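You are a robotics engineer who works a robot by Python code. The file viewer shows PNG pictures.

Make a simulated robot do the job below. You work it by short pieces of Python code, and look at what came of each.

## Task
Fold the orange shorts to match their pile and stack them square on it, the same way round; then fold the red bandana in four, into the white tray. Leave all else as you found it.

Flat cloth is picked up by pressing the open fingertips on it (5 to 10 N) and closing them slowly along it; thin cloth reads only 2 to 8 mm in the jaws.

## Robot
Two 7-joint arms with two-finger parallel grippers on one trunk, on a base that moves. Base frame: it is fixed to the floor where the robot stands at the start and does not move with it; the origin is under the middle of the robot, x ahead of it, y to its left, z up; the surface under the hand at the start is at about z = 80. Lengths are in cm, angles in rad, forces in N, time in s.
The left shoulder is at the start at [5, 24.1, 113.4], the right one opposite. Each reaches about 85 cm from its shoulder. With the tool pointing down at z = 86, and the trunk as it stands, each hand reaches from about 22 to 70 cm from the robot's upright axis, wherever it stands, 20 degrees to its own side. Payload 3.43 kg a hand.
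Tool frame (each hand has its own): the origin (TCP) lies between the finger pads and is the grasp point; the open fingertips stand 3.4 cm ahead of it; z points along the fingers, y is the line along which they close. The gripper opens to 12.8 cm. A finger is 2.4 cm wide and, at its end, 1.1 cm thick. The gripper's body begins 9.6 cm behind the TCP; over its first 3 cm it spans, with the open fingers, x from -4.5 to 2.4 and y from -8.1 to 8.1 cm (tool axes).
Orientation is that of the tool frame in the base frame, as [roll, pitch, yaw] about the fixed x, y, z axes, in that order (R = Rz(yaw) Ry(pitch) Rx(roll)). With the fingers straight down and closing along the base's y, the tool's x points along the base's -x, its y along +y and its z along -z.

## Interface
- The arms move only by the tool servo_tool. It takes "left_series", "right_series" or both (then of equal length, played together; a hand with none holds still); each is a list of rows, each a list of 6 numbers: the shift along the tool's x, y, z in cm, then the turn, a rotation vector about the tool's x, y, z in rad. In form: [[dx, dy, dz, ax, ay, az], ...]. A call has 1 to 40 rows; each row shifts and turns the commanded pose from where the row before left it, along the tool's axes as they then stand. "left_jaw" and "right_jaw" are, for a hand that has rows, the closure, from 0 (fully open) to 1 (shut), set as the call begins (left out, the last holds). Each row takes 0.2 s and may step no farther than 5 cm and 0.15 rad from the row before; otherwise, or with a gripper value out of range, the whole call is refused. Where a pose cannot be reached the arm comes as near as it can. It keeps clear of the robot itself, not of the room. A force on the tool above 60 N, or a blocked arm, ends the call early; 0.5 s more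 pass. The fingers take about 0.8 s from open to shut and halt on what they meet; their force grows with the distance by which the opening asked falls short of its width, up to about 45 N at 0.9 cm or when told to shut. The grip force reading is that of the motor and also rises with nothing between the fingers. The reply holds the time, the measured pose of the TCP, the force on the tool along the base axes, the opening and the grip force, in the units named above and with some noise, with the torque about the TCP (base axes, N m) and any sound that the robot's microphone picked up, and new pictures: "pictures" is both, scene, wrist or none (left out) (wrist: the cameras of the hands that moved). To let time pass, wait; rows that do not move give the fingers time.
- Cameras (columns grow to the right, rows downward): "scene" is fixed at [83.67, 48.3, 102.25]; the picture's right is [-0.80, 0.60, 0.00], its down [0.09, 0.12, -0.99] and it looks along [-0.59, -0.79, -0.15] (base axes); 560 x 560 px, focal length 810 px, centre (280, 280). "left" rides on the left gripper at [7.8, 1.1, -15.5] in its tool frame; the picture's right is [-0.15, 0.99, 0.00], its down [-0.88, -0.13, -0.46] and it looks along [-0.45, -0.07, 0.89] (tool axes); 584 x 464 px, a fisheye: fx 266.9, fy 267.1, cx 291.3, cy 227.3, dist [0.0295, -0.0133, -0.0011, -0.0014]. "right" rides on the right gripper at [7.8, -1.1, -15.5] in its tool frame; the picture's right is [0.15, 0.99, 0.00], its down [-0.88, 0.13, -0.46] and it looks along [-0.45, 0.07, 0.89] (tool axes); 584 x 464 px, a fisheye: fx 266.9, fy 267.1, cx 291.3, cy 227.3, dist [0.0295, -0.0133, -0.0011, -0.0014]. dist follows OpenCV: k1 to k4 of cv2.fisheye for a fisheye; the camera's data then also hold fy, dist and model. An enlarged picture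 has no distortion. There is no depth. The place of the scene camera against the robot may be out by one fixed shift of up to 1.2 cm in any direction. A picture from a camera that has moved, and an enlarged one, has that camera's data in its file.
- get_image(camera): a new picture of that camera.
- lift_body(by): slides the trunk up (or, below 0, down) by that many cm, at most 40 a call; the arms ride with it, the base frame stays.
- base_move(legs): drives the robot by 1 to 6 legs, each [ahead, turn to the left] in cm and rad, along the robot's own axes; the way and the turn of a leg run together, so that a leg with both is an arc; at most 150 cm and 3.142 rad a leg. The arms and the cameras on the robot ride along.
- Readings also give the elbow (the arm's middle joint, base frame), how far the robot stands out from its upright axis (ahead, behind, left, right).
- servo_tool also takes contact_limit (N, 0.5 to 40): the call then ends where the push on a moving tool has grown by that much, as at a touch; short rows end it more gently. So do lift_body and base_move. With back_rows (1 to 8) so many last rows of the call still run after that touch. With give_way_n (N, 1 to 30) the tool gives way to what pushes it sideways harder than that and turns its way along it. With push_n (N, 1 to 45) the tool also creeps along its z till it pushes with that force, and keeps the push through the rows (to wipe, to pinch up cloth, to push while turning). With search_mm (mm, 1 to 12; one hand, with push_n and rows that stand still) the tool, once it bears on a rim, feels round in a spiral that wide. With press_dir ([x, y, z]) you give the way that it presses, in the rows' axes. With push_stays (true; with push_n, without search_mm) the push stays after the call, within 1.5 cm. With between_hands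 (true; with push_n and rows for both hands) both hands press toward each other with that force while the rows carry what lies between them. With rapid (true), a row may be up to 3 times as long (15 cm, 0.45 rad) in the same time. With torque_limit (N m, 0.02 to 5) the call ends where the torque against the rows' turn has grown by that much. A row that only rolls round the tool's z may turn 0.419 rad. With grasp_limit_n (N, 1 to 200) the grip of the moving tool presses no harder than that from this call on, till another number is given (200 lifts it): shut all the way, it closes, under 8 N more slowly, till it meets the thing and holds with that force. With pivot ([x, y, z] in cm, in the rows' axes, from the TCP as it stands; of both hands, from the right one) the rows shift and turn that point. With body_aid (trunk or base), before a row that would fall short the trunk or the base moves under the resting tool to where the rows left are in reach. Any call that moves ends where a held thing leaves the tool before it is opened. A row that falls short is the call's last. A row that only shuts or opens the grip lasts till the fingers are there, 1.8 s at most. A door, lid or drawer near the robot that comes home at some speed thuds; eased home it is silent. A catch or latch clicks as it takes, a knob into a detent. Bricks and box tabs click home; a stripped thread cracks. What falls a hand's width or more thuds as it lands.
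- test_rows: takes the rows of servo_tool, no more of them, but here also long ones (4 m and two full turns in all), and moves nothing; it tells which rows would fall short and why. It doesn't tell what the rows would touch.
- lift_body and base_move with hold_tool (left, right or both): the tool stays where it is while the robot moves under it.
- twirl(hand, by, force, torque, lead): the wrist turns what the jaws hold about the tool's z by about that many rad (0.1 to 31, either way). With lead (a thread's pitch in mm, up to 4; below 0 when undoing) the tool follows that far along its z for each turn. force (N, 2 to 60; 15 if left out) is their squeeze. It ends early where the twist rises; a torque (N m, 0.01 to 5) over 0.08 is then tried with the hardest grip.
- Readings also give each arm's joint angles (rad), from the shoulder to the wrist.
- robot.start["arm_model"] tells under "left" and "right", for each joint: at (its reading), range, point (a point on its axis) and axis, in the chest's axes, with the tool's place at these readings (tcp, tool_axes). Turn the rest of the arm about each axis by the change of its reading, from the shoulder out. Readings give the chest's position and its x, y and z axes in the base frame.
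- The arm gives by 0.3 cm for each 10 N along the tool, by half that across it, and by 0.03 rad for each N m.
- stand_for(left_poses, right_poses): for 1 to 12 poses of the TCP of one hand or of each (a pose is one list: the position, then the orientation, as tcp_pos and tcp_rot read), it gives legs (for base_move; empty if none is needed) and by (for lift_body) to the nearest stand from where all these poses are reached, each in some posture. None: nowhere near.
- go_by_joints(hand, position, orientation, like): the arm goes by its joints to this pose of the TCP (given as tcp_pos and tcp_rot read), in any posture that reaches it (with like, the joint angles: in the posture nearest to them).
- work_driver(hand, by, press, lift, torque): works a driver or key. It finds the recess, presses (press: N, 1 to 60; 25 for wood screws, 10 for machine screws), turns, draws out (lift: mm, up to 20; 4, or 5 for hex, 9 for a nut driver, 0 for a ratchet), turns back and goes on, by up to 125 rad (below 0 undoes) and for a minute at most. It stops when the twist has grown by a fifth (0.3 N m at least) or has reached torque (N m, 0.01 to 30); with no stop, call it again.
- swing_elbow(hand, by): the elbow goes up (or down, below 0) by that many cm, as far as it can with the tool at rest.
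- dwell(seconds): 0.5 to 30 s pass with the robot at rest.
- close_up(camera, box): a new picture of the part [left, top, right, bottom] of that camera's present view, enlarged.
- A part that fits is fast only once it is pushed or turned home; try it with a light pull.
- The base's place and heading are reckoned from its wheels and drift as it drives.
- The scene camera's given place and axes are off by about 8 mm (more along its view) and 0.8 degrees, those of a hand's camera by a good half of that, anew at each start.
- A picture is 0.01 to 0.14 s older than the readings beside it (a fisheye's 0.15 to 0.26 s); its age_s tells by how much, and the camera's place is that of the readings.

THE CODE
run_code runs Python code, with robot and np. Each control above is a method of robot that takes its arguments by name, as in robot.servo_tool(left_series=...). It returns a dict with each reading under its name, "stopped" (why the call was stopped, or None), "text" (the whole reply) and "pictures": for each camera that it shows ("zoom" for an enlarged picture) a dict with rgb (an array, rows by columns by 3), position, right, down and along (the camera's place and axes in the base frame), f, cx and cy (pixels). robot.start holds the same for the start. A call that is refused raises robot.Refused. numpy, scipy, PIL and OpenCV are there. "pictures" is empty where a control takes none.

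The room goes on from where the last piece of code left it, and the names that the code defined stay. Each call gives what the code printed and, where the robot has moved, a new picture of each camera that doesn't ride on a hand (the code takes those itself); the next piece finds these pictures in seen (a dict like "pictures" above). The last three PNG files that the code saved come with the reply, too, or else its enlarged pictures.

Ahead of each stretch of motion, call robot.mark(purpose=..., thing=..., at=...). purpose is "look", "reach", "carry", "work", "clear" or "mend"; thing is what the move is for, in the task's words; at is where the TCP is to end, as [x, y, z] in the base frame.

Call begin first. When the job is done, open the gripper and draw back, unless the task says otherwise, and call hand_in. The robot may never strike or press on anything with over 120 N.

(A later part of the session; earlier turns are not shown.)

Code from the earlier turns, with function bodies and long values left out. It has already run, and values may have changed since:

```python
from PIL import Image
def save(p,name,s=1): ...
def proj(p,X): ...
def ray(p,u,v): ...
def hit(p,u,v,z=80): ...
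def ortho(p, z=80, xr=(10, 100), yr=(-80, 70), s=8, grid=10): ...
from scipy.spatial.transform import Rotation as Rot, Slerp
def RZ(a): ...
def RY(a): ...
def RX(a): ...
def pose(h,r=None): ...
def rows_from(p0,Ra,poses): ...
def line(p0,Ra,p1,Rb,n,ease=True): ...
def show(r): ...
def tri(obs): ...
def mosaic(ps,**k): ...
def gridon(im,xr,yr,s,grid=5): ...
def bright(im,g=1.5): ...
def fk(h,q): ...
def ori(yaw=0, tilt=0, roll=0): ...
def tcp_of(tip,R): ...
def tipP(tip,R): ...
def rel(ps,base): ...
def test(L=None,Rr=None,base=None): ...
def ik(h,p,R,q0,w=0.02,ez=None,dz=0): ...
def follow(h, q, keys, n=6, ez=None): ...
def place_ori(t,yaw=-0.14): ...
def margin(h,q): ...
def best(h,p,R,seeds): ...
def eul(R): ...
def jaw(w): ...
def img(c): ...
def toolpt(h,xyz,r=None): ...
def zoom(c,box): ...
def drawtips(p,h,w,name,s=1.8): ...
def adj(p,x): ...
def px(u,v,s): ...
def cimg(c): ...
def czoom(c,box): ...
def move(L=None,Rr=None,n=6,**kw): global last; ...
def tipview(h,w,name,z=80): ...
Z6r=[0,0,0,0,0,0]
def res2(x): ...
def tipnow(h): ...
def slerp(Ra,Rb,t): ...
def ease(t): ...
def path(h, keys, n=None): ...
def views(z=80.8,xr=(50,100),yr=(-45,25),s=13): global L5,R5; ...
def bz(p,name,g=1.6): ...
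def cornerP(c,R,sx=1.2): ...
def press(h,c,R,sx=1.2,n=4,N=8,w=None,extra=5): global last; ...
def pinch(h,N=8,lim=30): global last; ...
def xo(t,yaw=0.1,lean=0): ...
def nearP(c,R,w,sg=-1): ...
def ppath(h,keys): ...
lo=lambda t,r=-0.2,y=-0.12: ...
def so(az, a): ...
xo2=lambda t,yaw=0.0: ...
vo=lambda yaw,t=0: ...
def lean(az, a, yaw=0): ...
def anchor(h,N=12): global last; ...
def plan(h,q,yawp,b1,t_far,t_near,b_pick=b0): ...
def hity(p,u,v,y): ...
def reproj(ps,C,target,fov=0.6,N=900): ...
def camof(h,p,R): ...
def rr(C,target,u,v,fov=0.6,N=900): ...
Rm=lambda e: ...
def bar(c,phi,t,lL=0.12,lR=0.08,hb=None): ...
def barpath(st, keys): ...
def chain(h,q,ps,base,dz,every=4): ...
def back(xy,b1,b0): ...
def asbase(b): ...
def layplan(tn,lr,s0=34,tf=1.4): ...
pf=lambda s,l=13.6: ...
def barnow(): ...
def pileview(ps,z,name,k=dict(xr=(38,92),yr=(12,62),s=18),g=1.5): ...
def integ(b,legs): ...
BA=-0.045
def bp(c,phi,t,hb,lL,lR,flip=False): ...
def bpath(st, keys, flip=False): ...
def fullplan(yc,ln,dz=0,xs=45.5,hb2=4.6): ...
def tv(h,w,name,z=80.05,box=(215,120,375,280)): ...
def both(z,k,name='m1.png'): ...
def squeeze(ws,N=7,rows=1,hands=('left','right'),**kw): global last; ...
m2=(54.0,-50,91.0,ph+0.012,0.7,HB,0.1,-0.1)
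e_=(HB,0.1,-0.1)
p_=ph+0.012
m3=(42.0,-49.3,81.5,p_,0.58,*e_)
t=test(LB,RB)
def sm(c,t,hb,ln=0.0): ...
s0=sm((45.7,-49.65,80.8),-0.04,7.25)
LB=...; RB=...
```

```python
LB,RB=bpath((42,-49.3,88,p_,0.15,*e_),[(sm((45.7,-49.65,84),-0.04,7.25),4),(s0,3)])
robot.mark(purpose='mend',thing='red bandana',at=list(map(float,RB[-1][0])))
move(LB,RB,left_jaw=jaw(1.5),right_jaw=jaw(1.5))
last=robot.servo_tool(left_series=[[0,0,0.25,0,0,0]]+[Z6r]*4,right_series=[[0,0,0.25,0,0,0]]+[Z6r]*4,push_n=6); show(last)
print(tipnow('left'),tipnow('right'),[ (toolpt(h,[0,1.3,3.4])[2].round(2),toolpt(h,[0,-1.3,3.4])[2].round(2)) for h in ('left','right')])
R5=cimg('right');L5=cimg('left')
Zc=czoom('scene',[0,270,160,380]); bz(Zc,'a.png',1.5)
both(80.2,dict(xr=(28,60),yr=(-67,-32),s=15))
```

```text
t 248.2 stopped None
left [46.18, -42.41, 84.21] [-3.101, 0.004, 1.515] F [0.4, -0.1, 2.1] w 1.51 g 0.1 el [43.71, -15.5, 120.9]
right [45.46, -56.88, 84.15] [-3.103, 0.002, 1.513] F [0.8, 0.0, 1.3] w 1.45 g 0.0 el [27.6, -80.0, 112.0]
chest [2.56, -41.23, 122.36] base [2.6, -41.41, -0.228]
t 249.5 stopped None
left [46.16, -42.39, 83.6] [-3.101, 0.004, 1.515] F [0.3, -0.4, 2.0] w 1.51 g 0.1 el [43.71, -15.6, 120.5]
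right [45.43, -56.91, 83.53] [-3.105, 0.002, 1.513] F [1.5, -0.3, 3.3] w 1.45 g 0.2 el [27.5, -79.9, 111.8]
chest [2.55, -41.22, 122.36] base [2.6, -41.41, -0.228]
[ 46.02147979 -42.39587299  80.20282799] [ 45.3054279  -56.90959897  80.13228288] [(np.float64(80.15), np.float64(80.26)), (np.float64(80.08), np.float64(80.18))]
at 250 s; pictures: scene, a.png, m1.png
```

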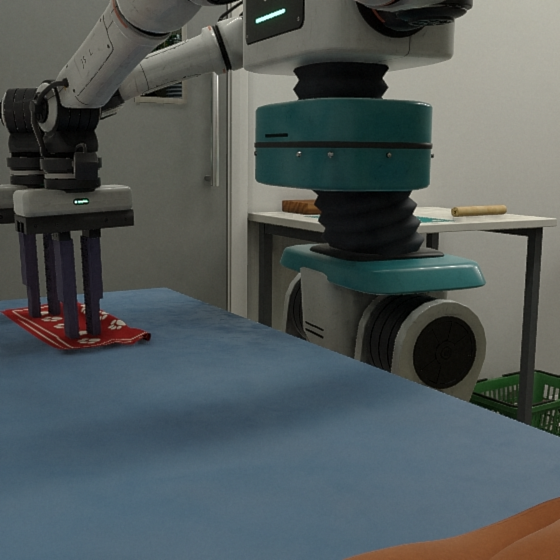

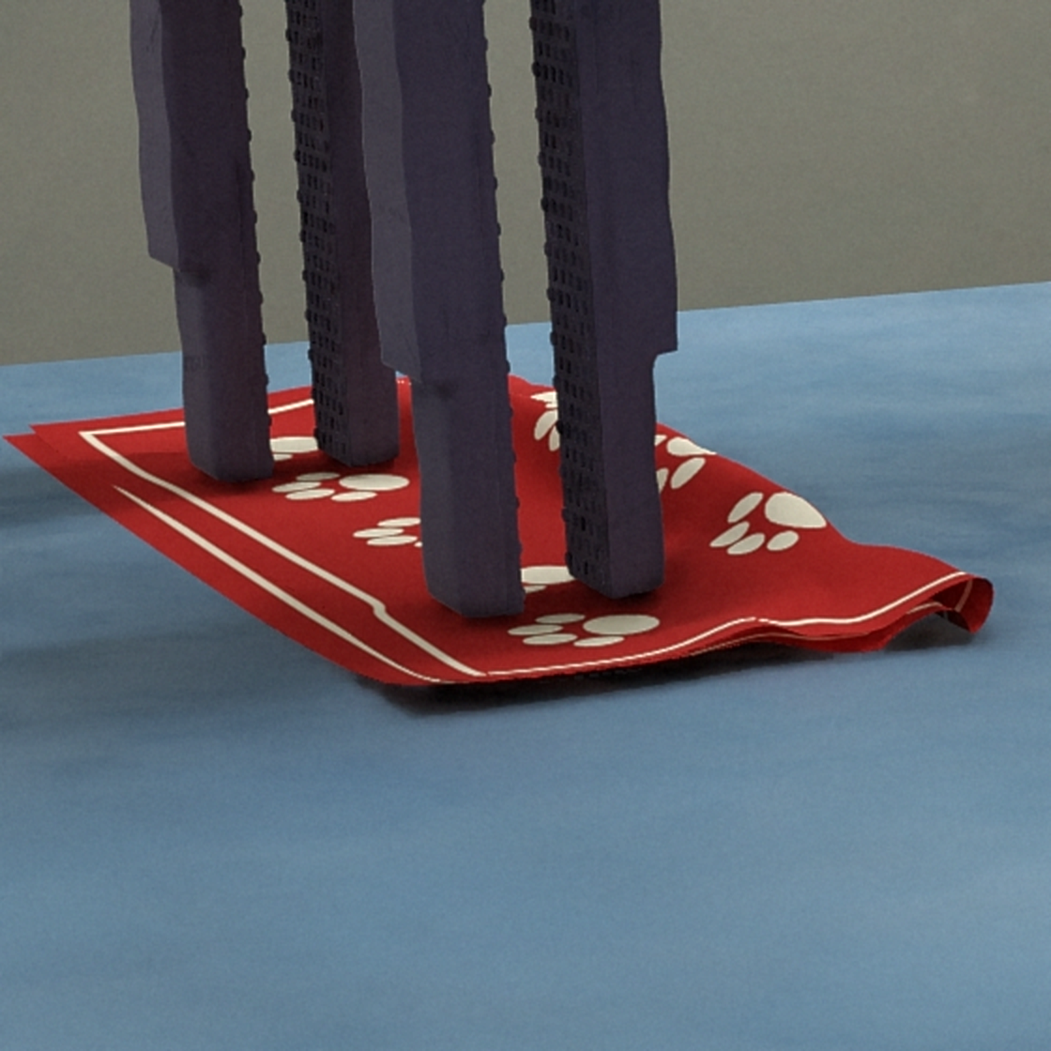

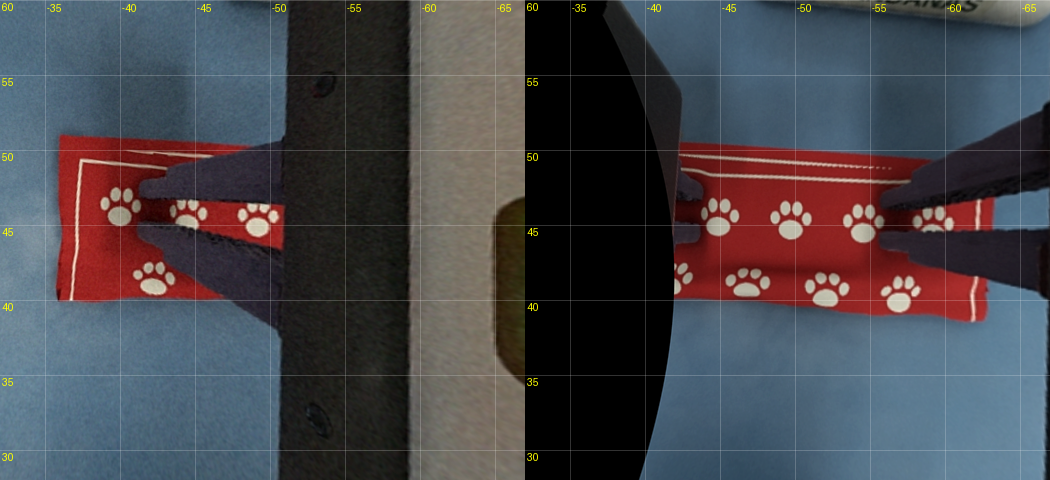

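```python
last=robot.servo_tool(left_series=[Z6r]*2,right_series=[Z6r]*2,push_n=6); print(last['left_ft_force'],last['right_ft_force'],tipnow('left'),tipnow('right'))
rows=[[0,0.0,0,0,0,0],[0,0.8,0,0,0,0],[0,0.5,0,0,0,0]]
for w in (5.3,):
    last=robot.servo_tool(left_series=[[0,0.7,0,0,0,0]]*2,right_series=[[0,0.7,0,0,0,0]]*2,left_jaw=jaw(w),right_jaw=jaw(w),push_n=6); show(last)
print(tipnow('left'),tipnow('right'))
R5=cimg('right');L5=cimg('left')
Zc=czoom('scene',[0,270,160,380]); bz(Zc,'a.png',1.5)
both(80.2,dict(xr=(28,60),yr=(-67,-32),s=15))
```

```text
[0.0, -0.1, 6.4] [0.7, -0.3, 5.6] [ 46.02807436 -42.41964513  80.13257412] [ 45.31221222 -56.909992    80.1220409 ]
t 251.3 stopped None
left [47.53, -42.48, 83.58] [-3.11, 0.005, 1.517] F [-2.3, -0.2, 5.5] w 5.29 g 0.0 el [43.7, -15.8, 120.3]
right [46.82, -56.96, 83.55] [-3.114, 0.002, 1.513] F [-1.8, 0.6, 7.4] w 5.24 g 0.0 el [27.9, -79.3, 111.9]
chest [2.46, -41.21, 122.37] base [2.6, -41.41, -0.228]
[ 47.42184458 -42.49119208  80.1817391 ] [ 46.72596086 -56.9613676   80.15130102]
at 251 s; pictures: scene, a.png, m1.png
```

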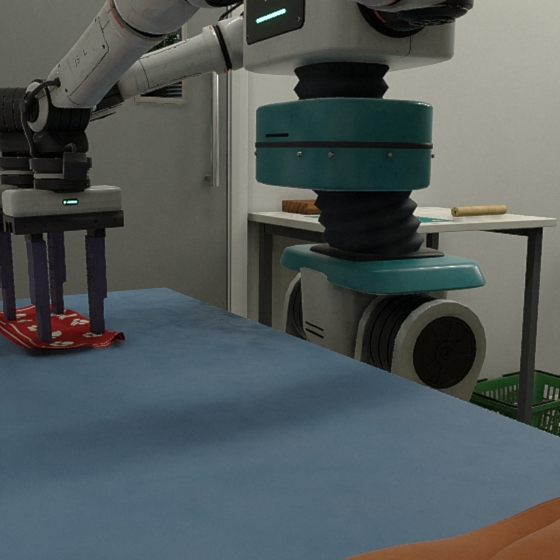

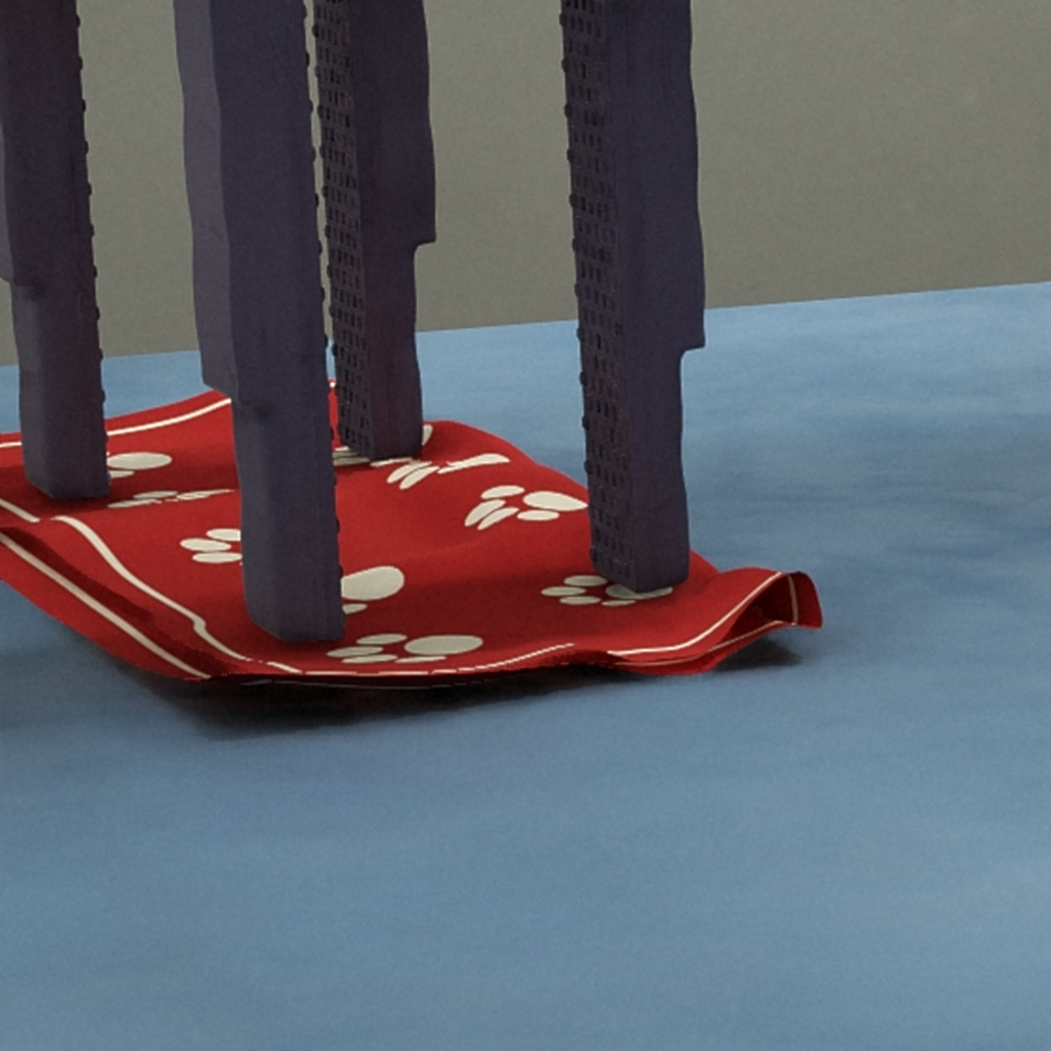

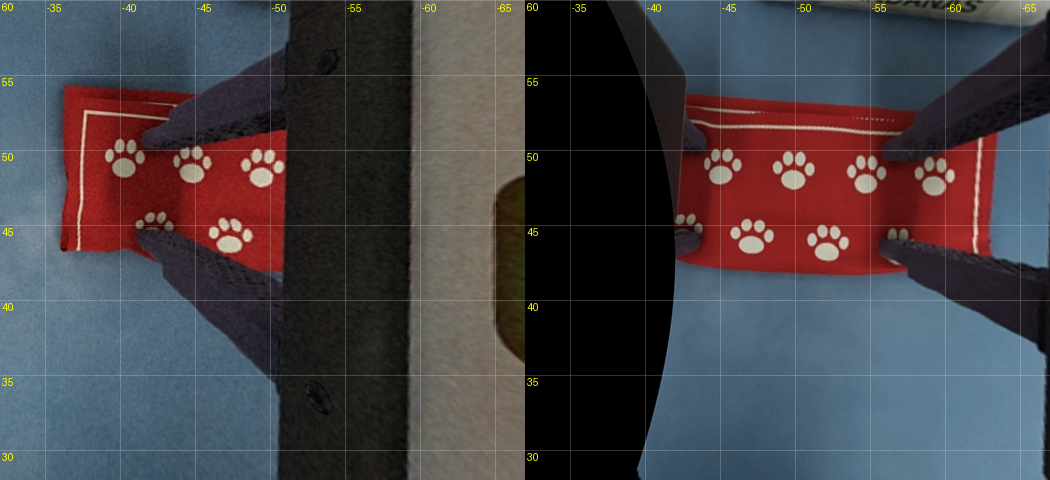

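```python
r_=[[0,0.6,0,0.006,0,0]]*2
print((pose('left')[1]@Rot.from_rotvec([0.012,0,0]).as_matrix())[2,1],pose('left')[1][2,1])
sg=1 if abs((pose('left')[1]@Rot.from_rotvec([0.012,0,0]).as_matrix())[2,1])<abs(pose('left')[1][2,1]) else -1
r_=[[0,0.6,0,0.005*sg,0,0]]*2
last=robot.servo_tool(left_series=r_,right_series=r_,left_jaw=jaw(9.5),right_jaw=jaw(9.5),push_n=6); show(last)
c_,ph=barnow()
LB,RB=bpath(sm(c_,-0.02,7.25),[(sm(c_+[0,0,6],0,7.25),4)])
move(LB,RB)
R5=cimg('right');L5=cimg('left')
Zc=czoom('scene',[0,270,130,380]); bz(Zc,'a.png',1.5)
Zb=czoom('right',[190,0,430,280]); bz(Zb,'c.png',1.3)
both(80.3,dict(xr=(32,64),yr=(-67,-32),s=15))
```

```text
-0.043578303505892035 -0.03158700359479602
t 252.4 stopped None
left [48.74, -42.55, 83.58] [-3.121, 0.002, 1.515] F [-1.8, 0.6, 5.9] w 9.53 g 0.1 el [43.7, -16.0, 120.2]
right [48.02, -57.01, 83.56] [-3.124, 0.005, 1.515] F [0.3, -1.4, 5.8] w 9.48 g 0.1 el [28.3, -78.6, 112.0]
chest [2.47, -41.21, 122.37] base [2.6, -41.41, -0.228]
t 253.8 stopped None
left [48.83, -42.52, 89.27] [-3.136, 0.0, 1.506] F [0.8, -0.1, -1.6] w 9.55 g 0.1 el [43.7, -14.9, 123.6]
right [47.99, -57.11, 89.34] [-3.131, -0.003, 1.506] F [-0.5, -0.7, 2.1] w 9.5 g 0.0 el [28.5, -79.8, 114.9]
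chest [2.57, -41.22, 122.89] base [2.6, -41.41, -0.228]
at 254 s; pictures: scene, a.png, c.png, m1.png
```

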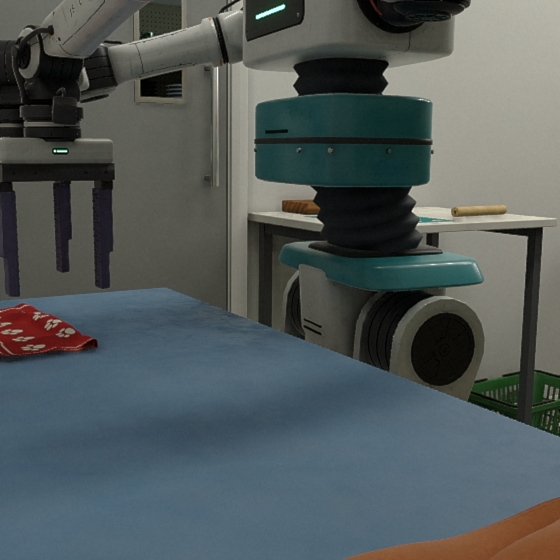

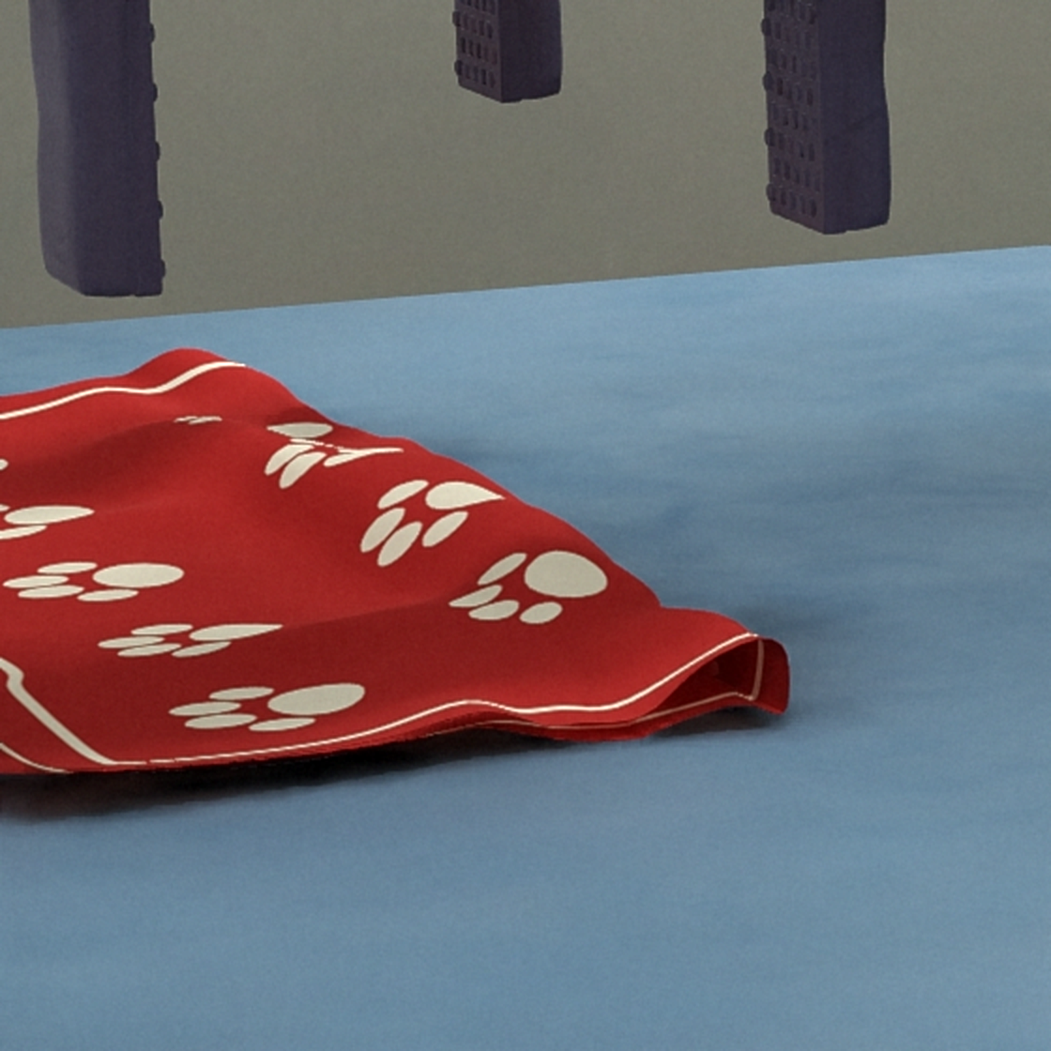

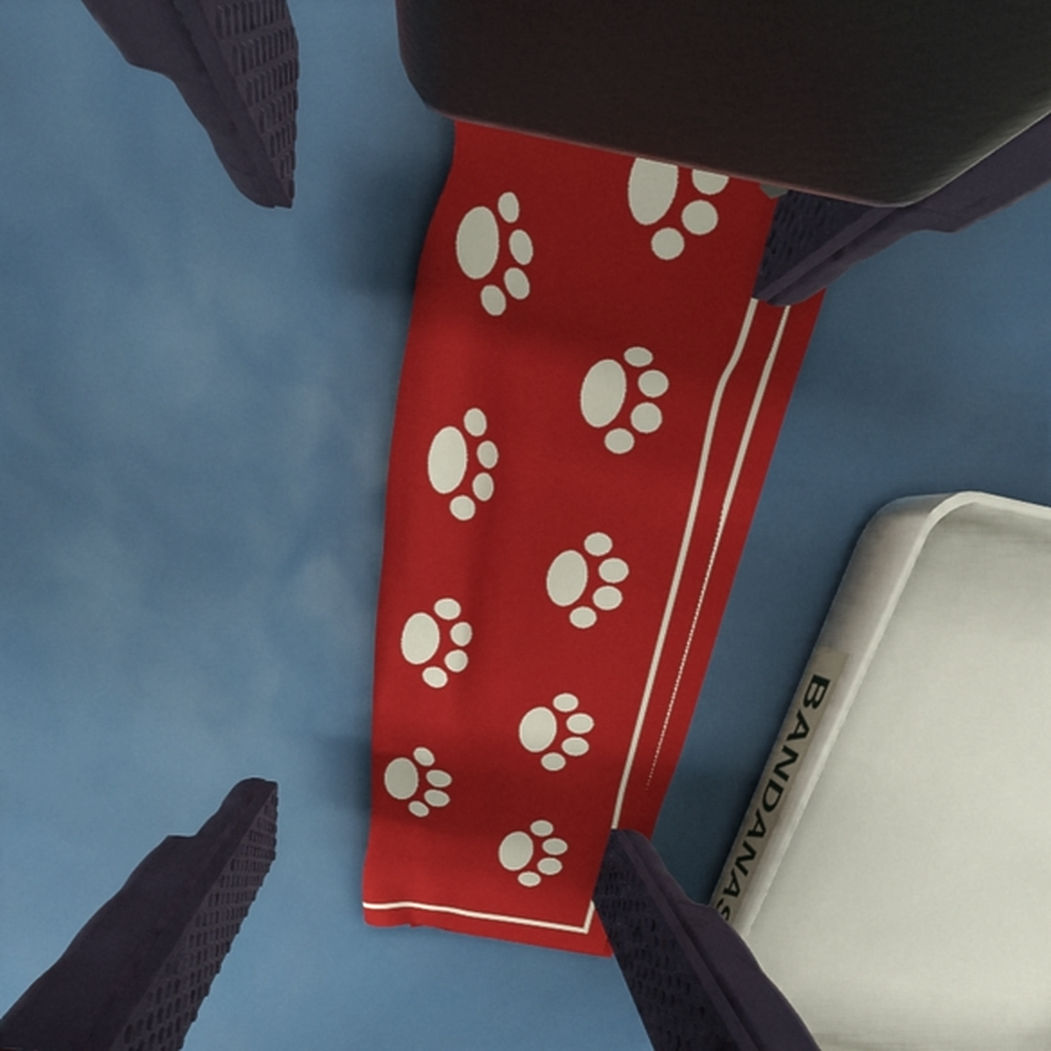

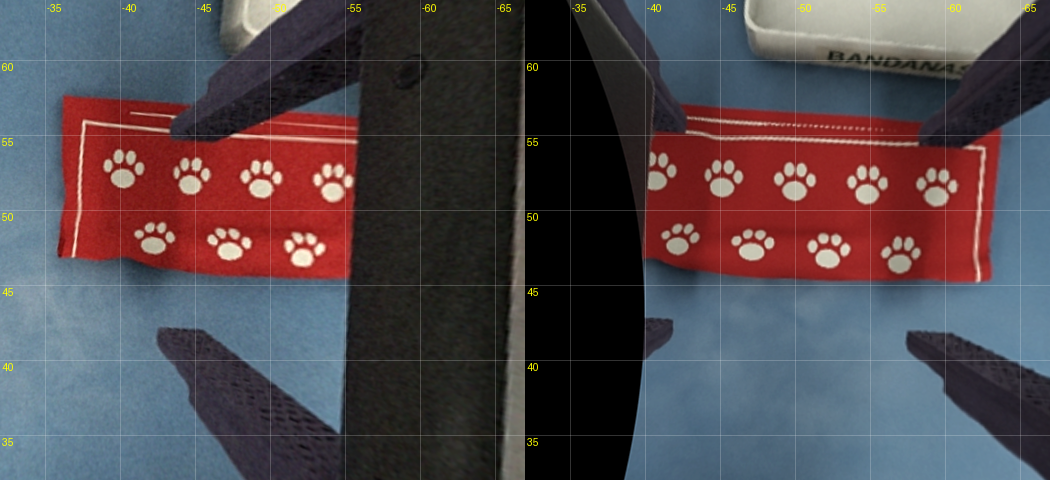

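```python
Zb=czoom('right',[325,60,385,120]); bz(Zb,'c.png',1.4)
Zc=czoom('scene',[62,325,106,357]); Image.fromarray((255*(Zc['rgb']/255.)**0.7).astype(np.uint8)).resize((1051,1051),Image.LANCZOS).save('a.png')
Za=czoom('left',[225,105,365,215]); bz(Za,'b.png',1.7)
```

```text
at 254 s; pictures: c.png, a.png, b.png
```

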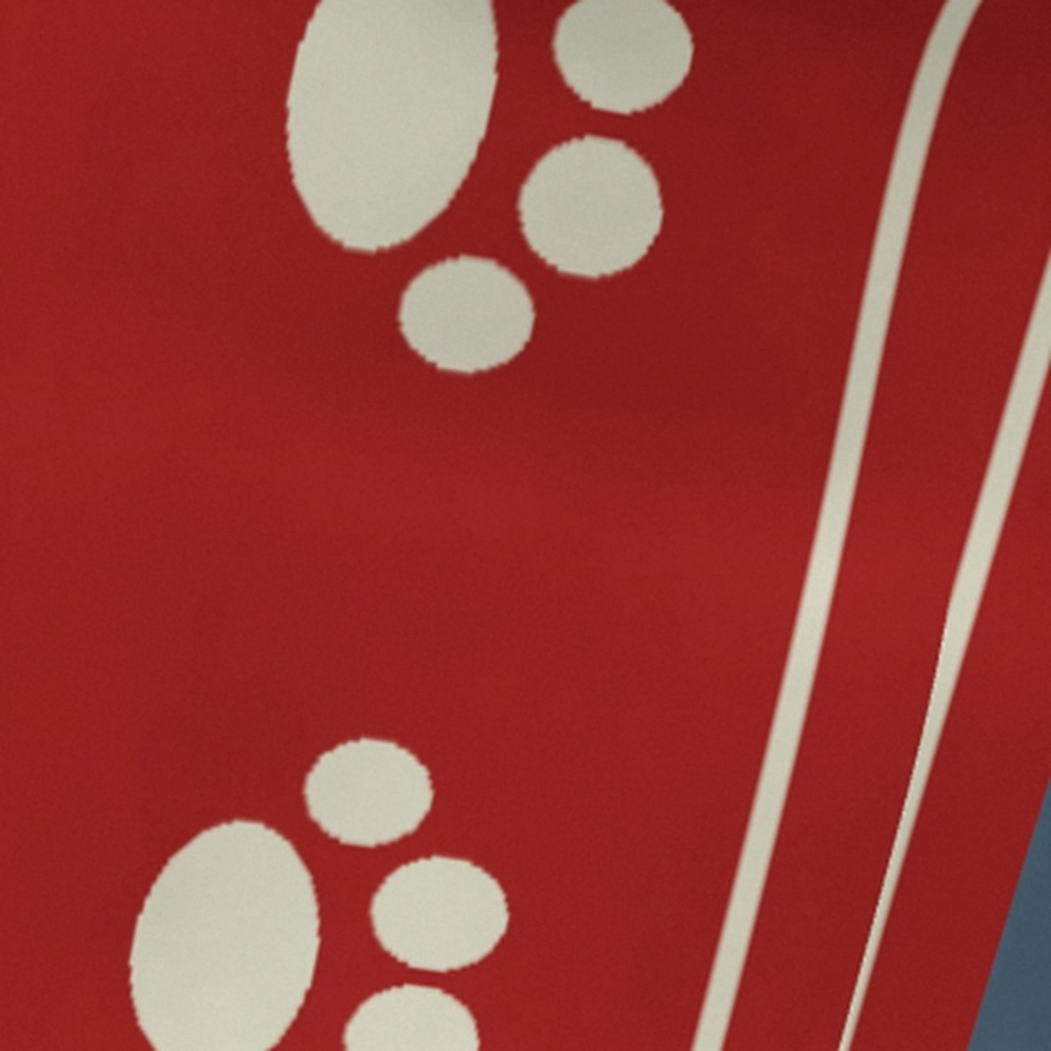

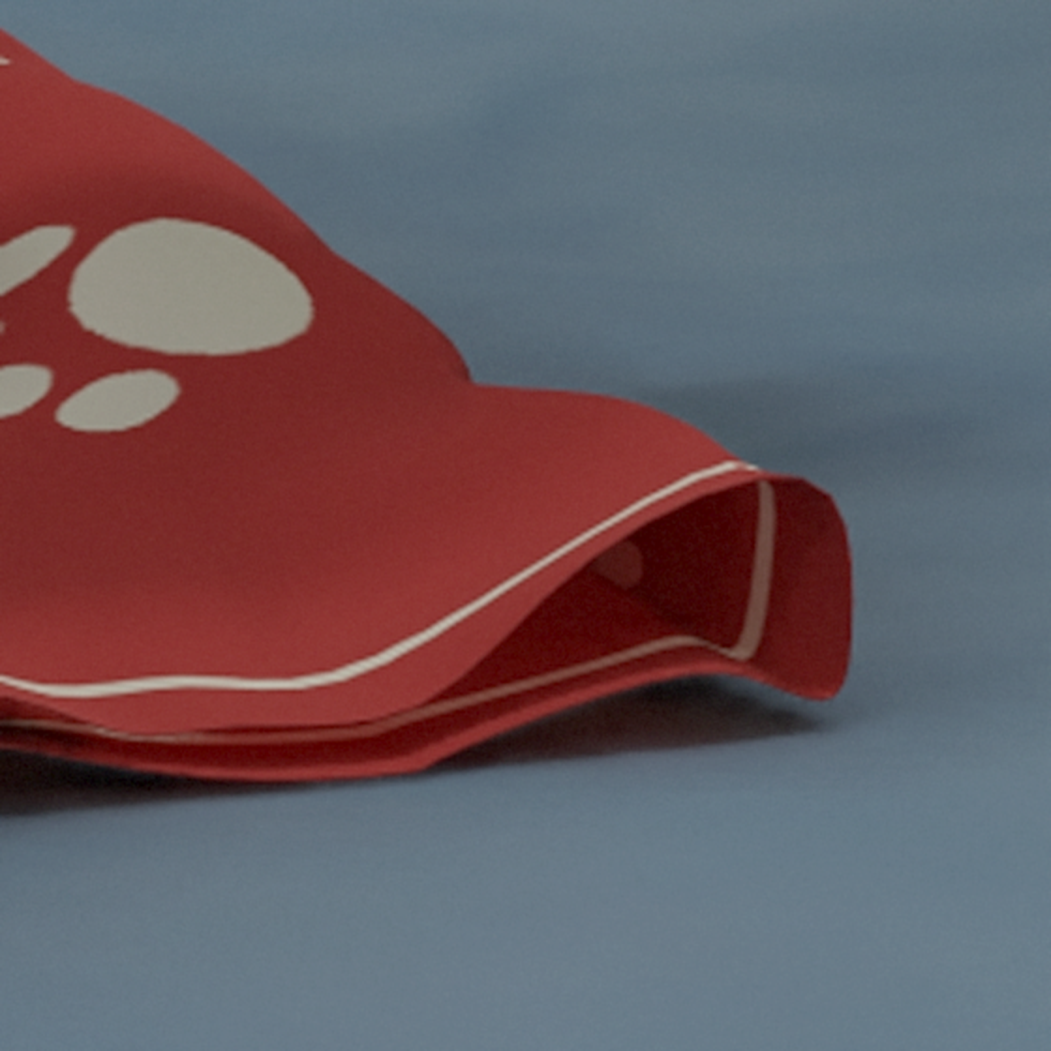

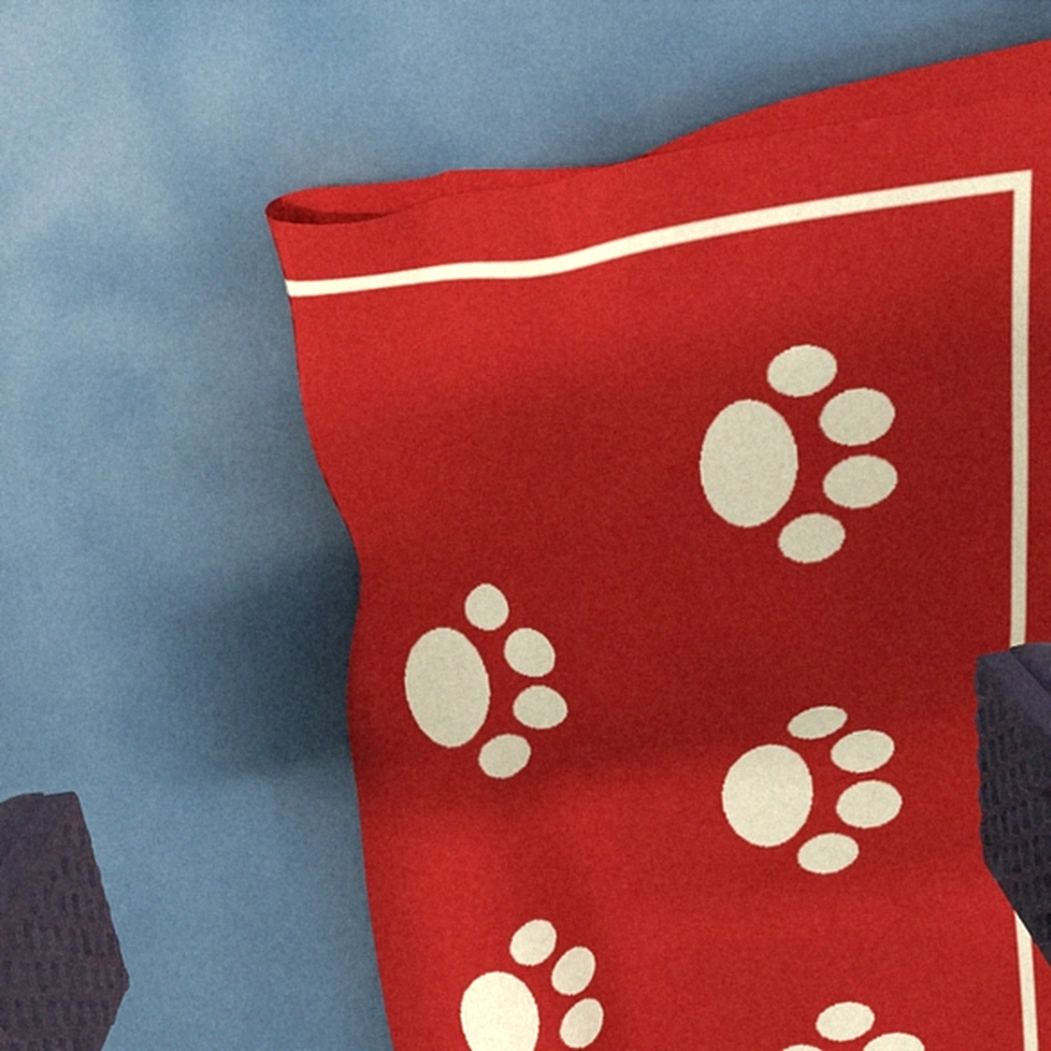

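```python
TCn=np.array([69.9,-58.1]); TA=-0.098; tu=np.array([np.cos(TA),np.sin(TA)]); tf_=lambda s,l=0: TCn+s*tu+l*np.array([-tu[1],tu[0]])
def lowest(ps):
    out=[]
    for p,R in ps:
        pts=[p+R@np.array([x,y,z]) for x in (-4.5,2.4) for y in (-8.1,8.1) for z in (-9.6,-12.6)]
        out.append(min(q[2] for q in pts))
    return round(min(out),1)
def plan2(dz,ln,bias,tend,hb2=3.0,xs=51.0,yc=-49.7,ph2=-0.06):
    e=(hb2,ln+bias,-ln+bias)
    g2=(xs,yc,86,ph2,0,*e); l2,r2=bp(g2[:3],*g2[3:],flip=True)
    sh=lambda ps:[(p+[0,0,dz],R) for p,R in ps]
    L2_=line(*pose('left'),*sh([l2])[0],6,False); R2_=line(*pose('right'),*sh([r2])[0],6,False)
    pe=TA-np.pi/2
    L3_,R3_=bpath(g2,[((xs,yc,80.4,ph2,0,*e),1),((xs,yc,93,ph2,0,*e),2),((62,-54,95,-0.9,0.5,*e),4),((*tf_(11),92,pe,1.05,*e),4),((*tf_(5),88.5,pe,1.0,*e),2),((*tf_(-3),82.3,pe,tend,*e),3)],flip=True)
    return test(L2_+sh(L3_),R2_+sh(R3_))[:330],lowest(L3_+R3_)
for a_ in [(9,0.27,0.05,0.9),(9,0.27,0.12,0.9),(14,0.27,0.05,0.9),(9,0.22,0.05,0.9)]:
    print(a_,plan2(*a_),'\n')
```

```text
(9, 0.27, 0.05, 0.9) ('every row is in reach', np.float64(83.2)) 

(9, 0.27, 0.12, 0.9) ('every row is in reach', np.float64(82.9)) 

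(14, 0.27, 0.05, 0.9) ("right hand would fall short: row 9 (row 9: the arm would meet the robot's body; short by 0.7 cm and 0.0 rad; another posture of the arm reaches the last pose; with body_aid the robot looks for a place from which the rows are in reach)", np.float64(83.2)) 

(9, 0.22, 0.05, 0.9) ('every row is in reach', np.float64(83.3))
at 254 s; pictures: scene
```

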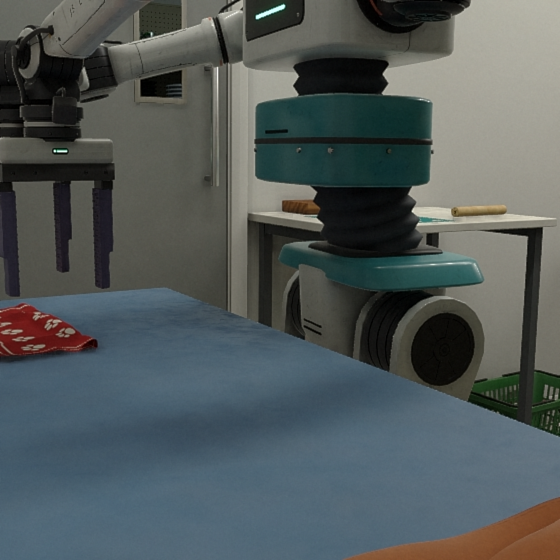

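```python
L5=cimg('left');R5=cimg('right');S5=cimg('scene')
both(80.2,dict(xr=(38,66),yr=(-70,-30),s=22))
im=Image.new('RGB',(584*2+560,560));im.paste(Image.fromarray(L5['rgb']),(0,0));im.paste(Image.fromarray(R5['rgb']),(584,0));im.paste(Image.fromarray(S5['rgb']),(1168,0));im.save('all.png')
```

```text
at 254 s; pictures: m1.png, all.png
```

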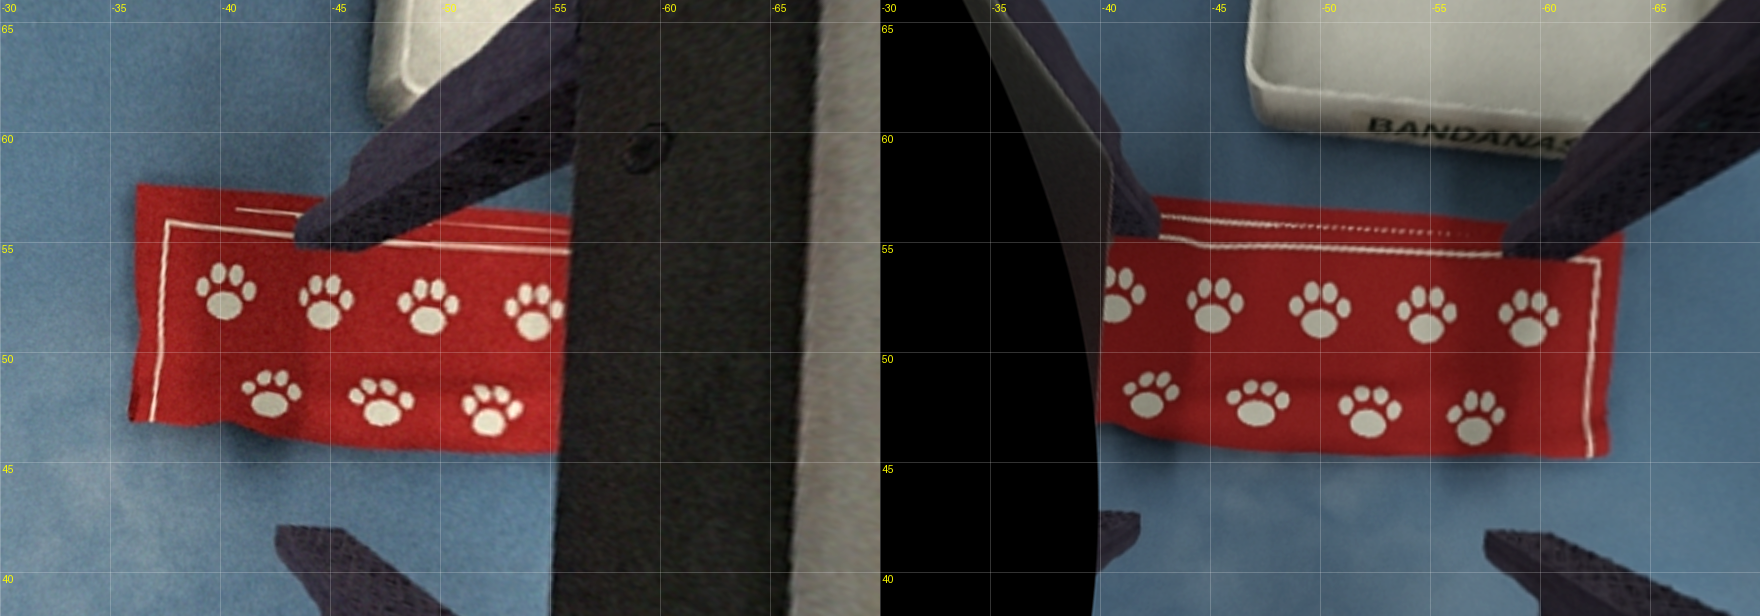

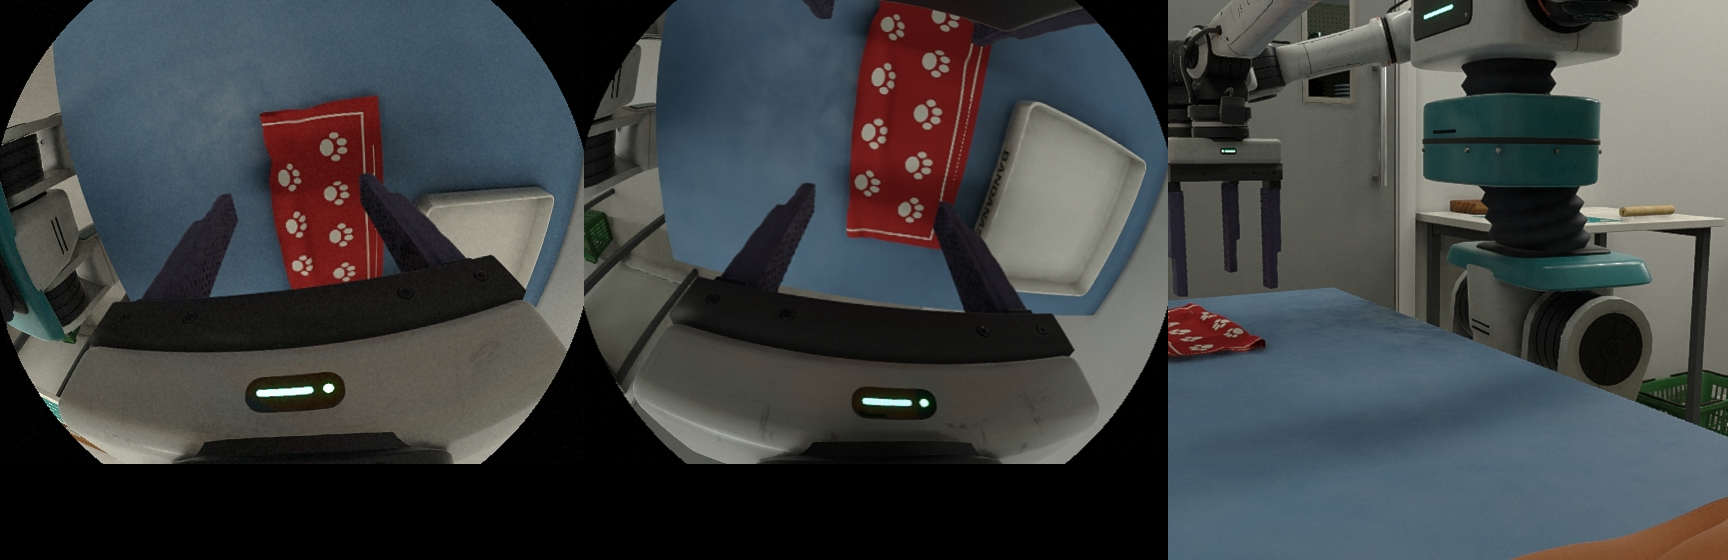

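```python
c=proj(S5,[49,-36,80.5]);print(c)
p=czoom('scene',[int(c[0]-50),int(c[1]-50),int(c[0]+44),int(c[1]+44)]); bz(p,'z1.png',2.0)
c=proj(L5,[48,-37.5,80.5]);print(c)
p=czoom('left',[int(c[0]-48),int(c[1]-48),int(c[0]+48),int(c[1]+48)]); bz(p,'z2.png',1.8)
c=proj(R5,[47.5,-61,80.5]);print(c)
p=czoom('right',[int(c[0]-48),int(c[1]-48),int(c[0]+48),int(c[1]+48)]); bz(p,'z3.png',1.6)
```

```text
[ 81.01577735 347.94695302]
[275.64698608 128.07202692]
[284.99451874 221.27856157]
at 254 s; pictures: z1.png, z2.png, z3.png
```

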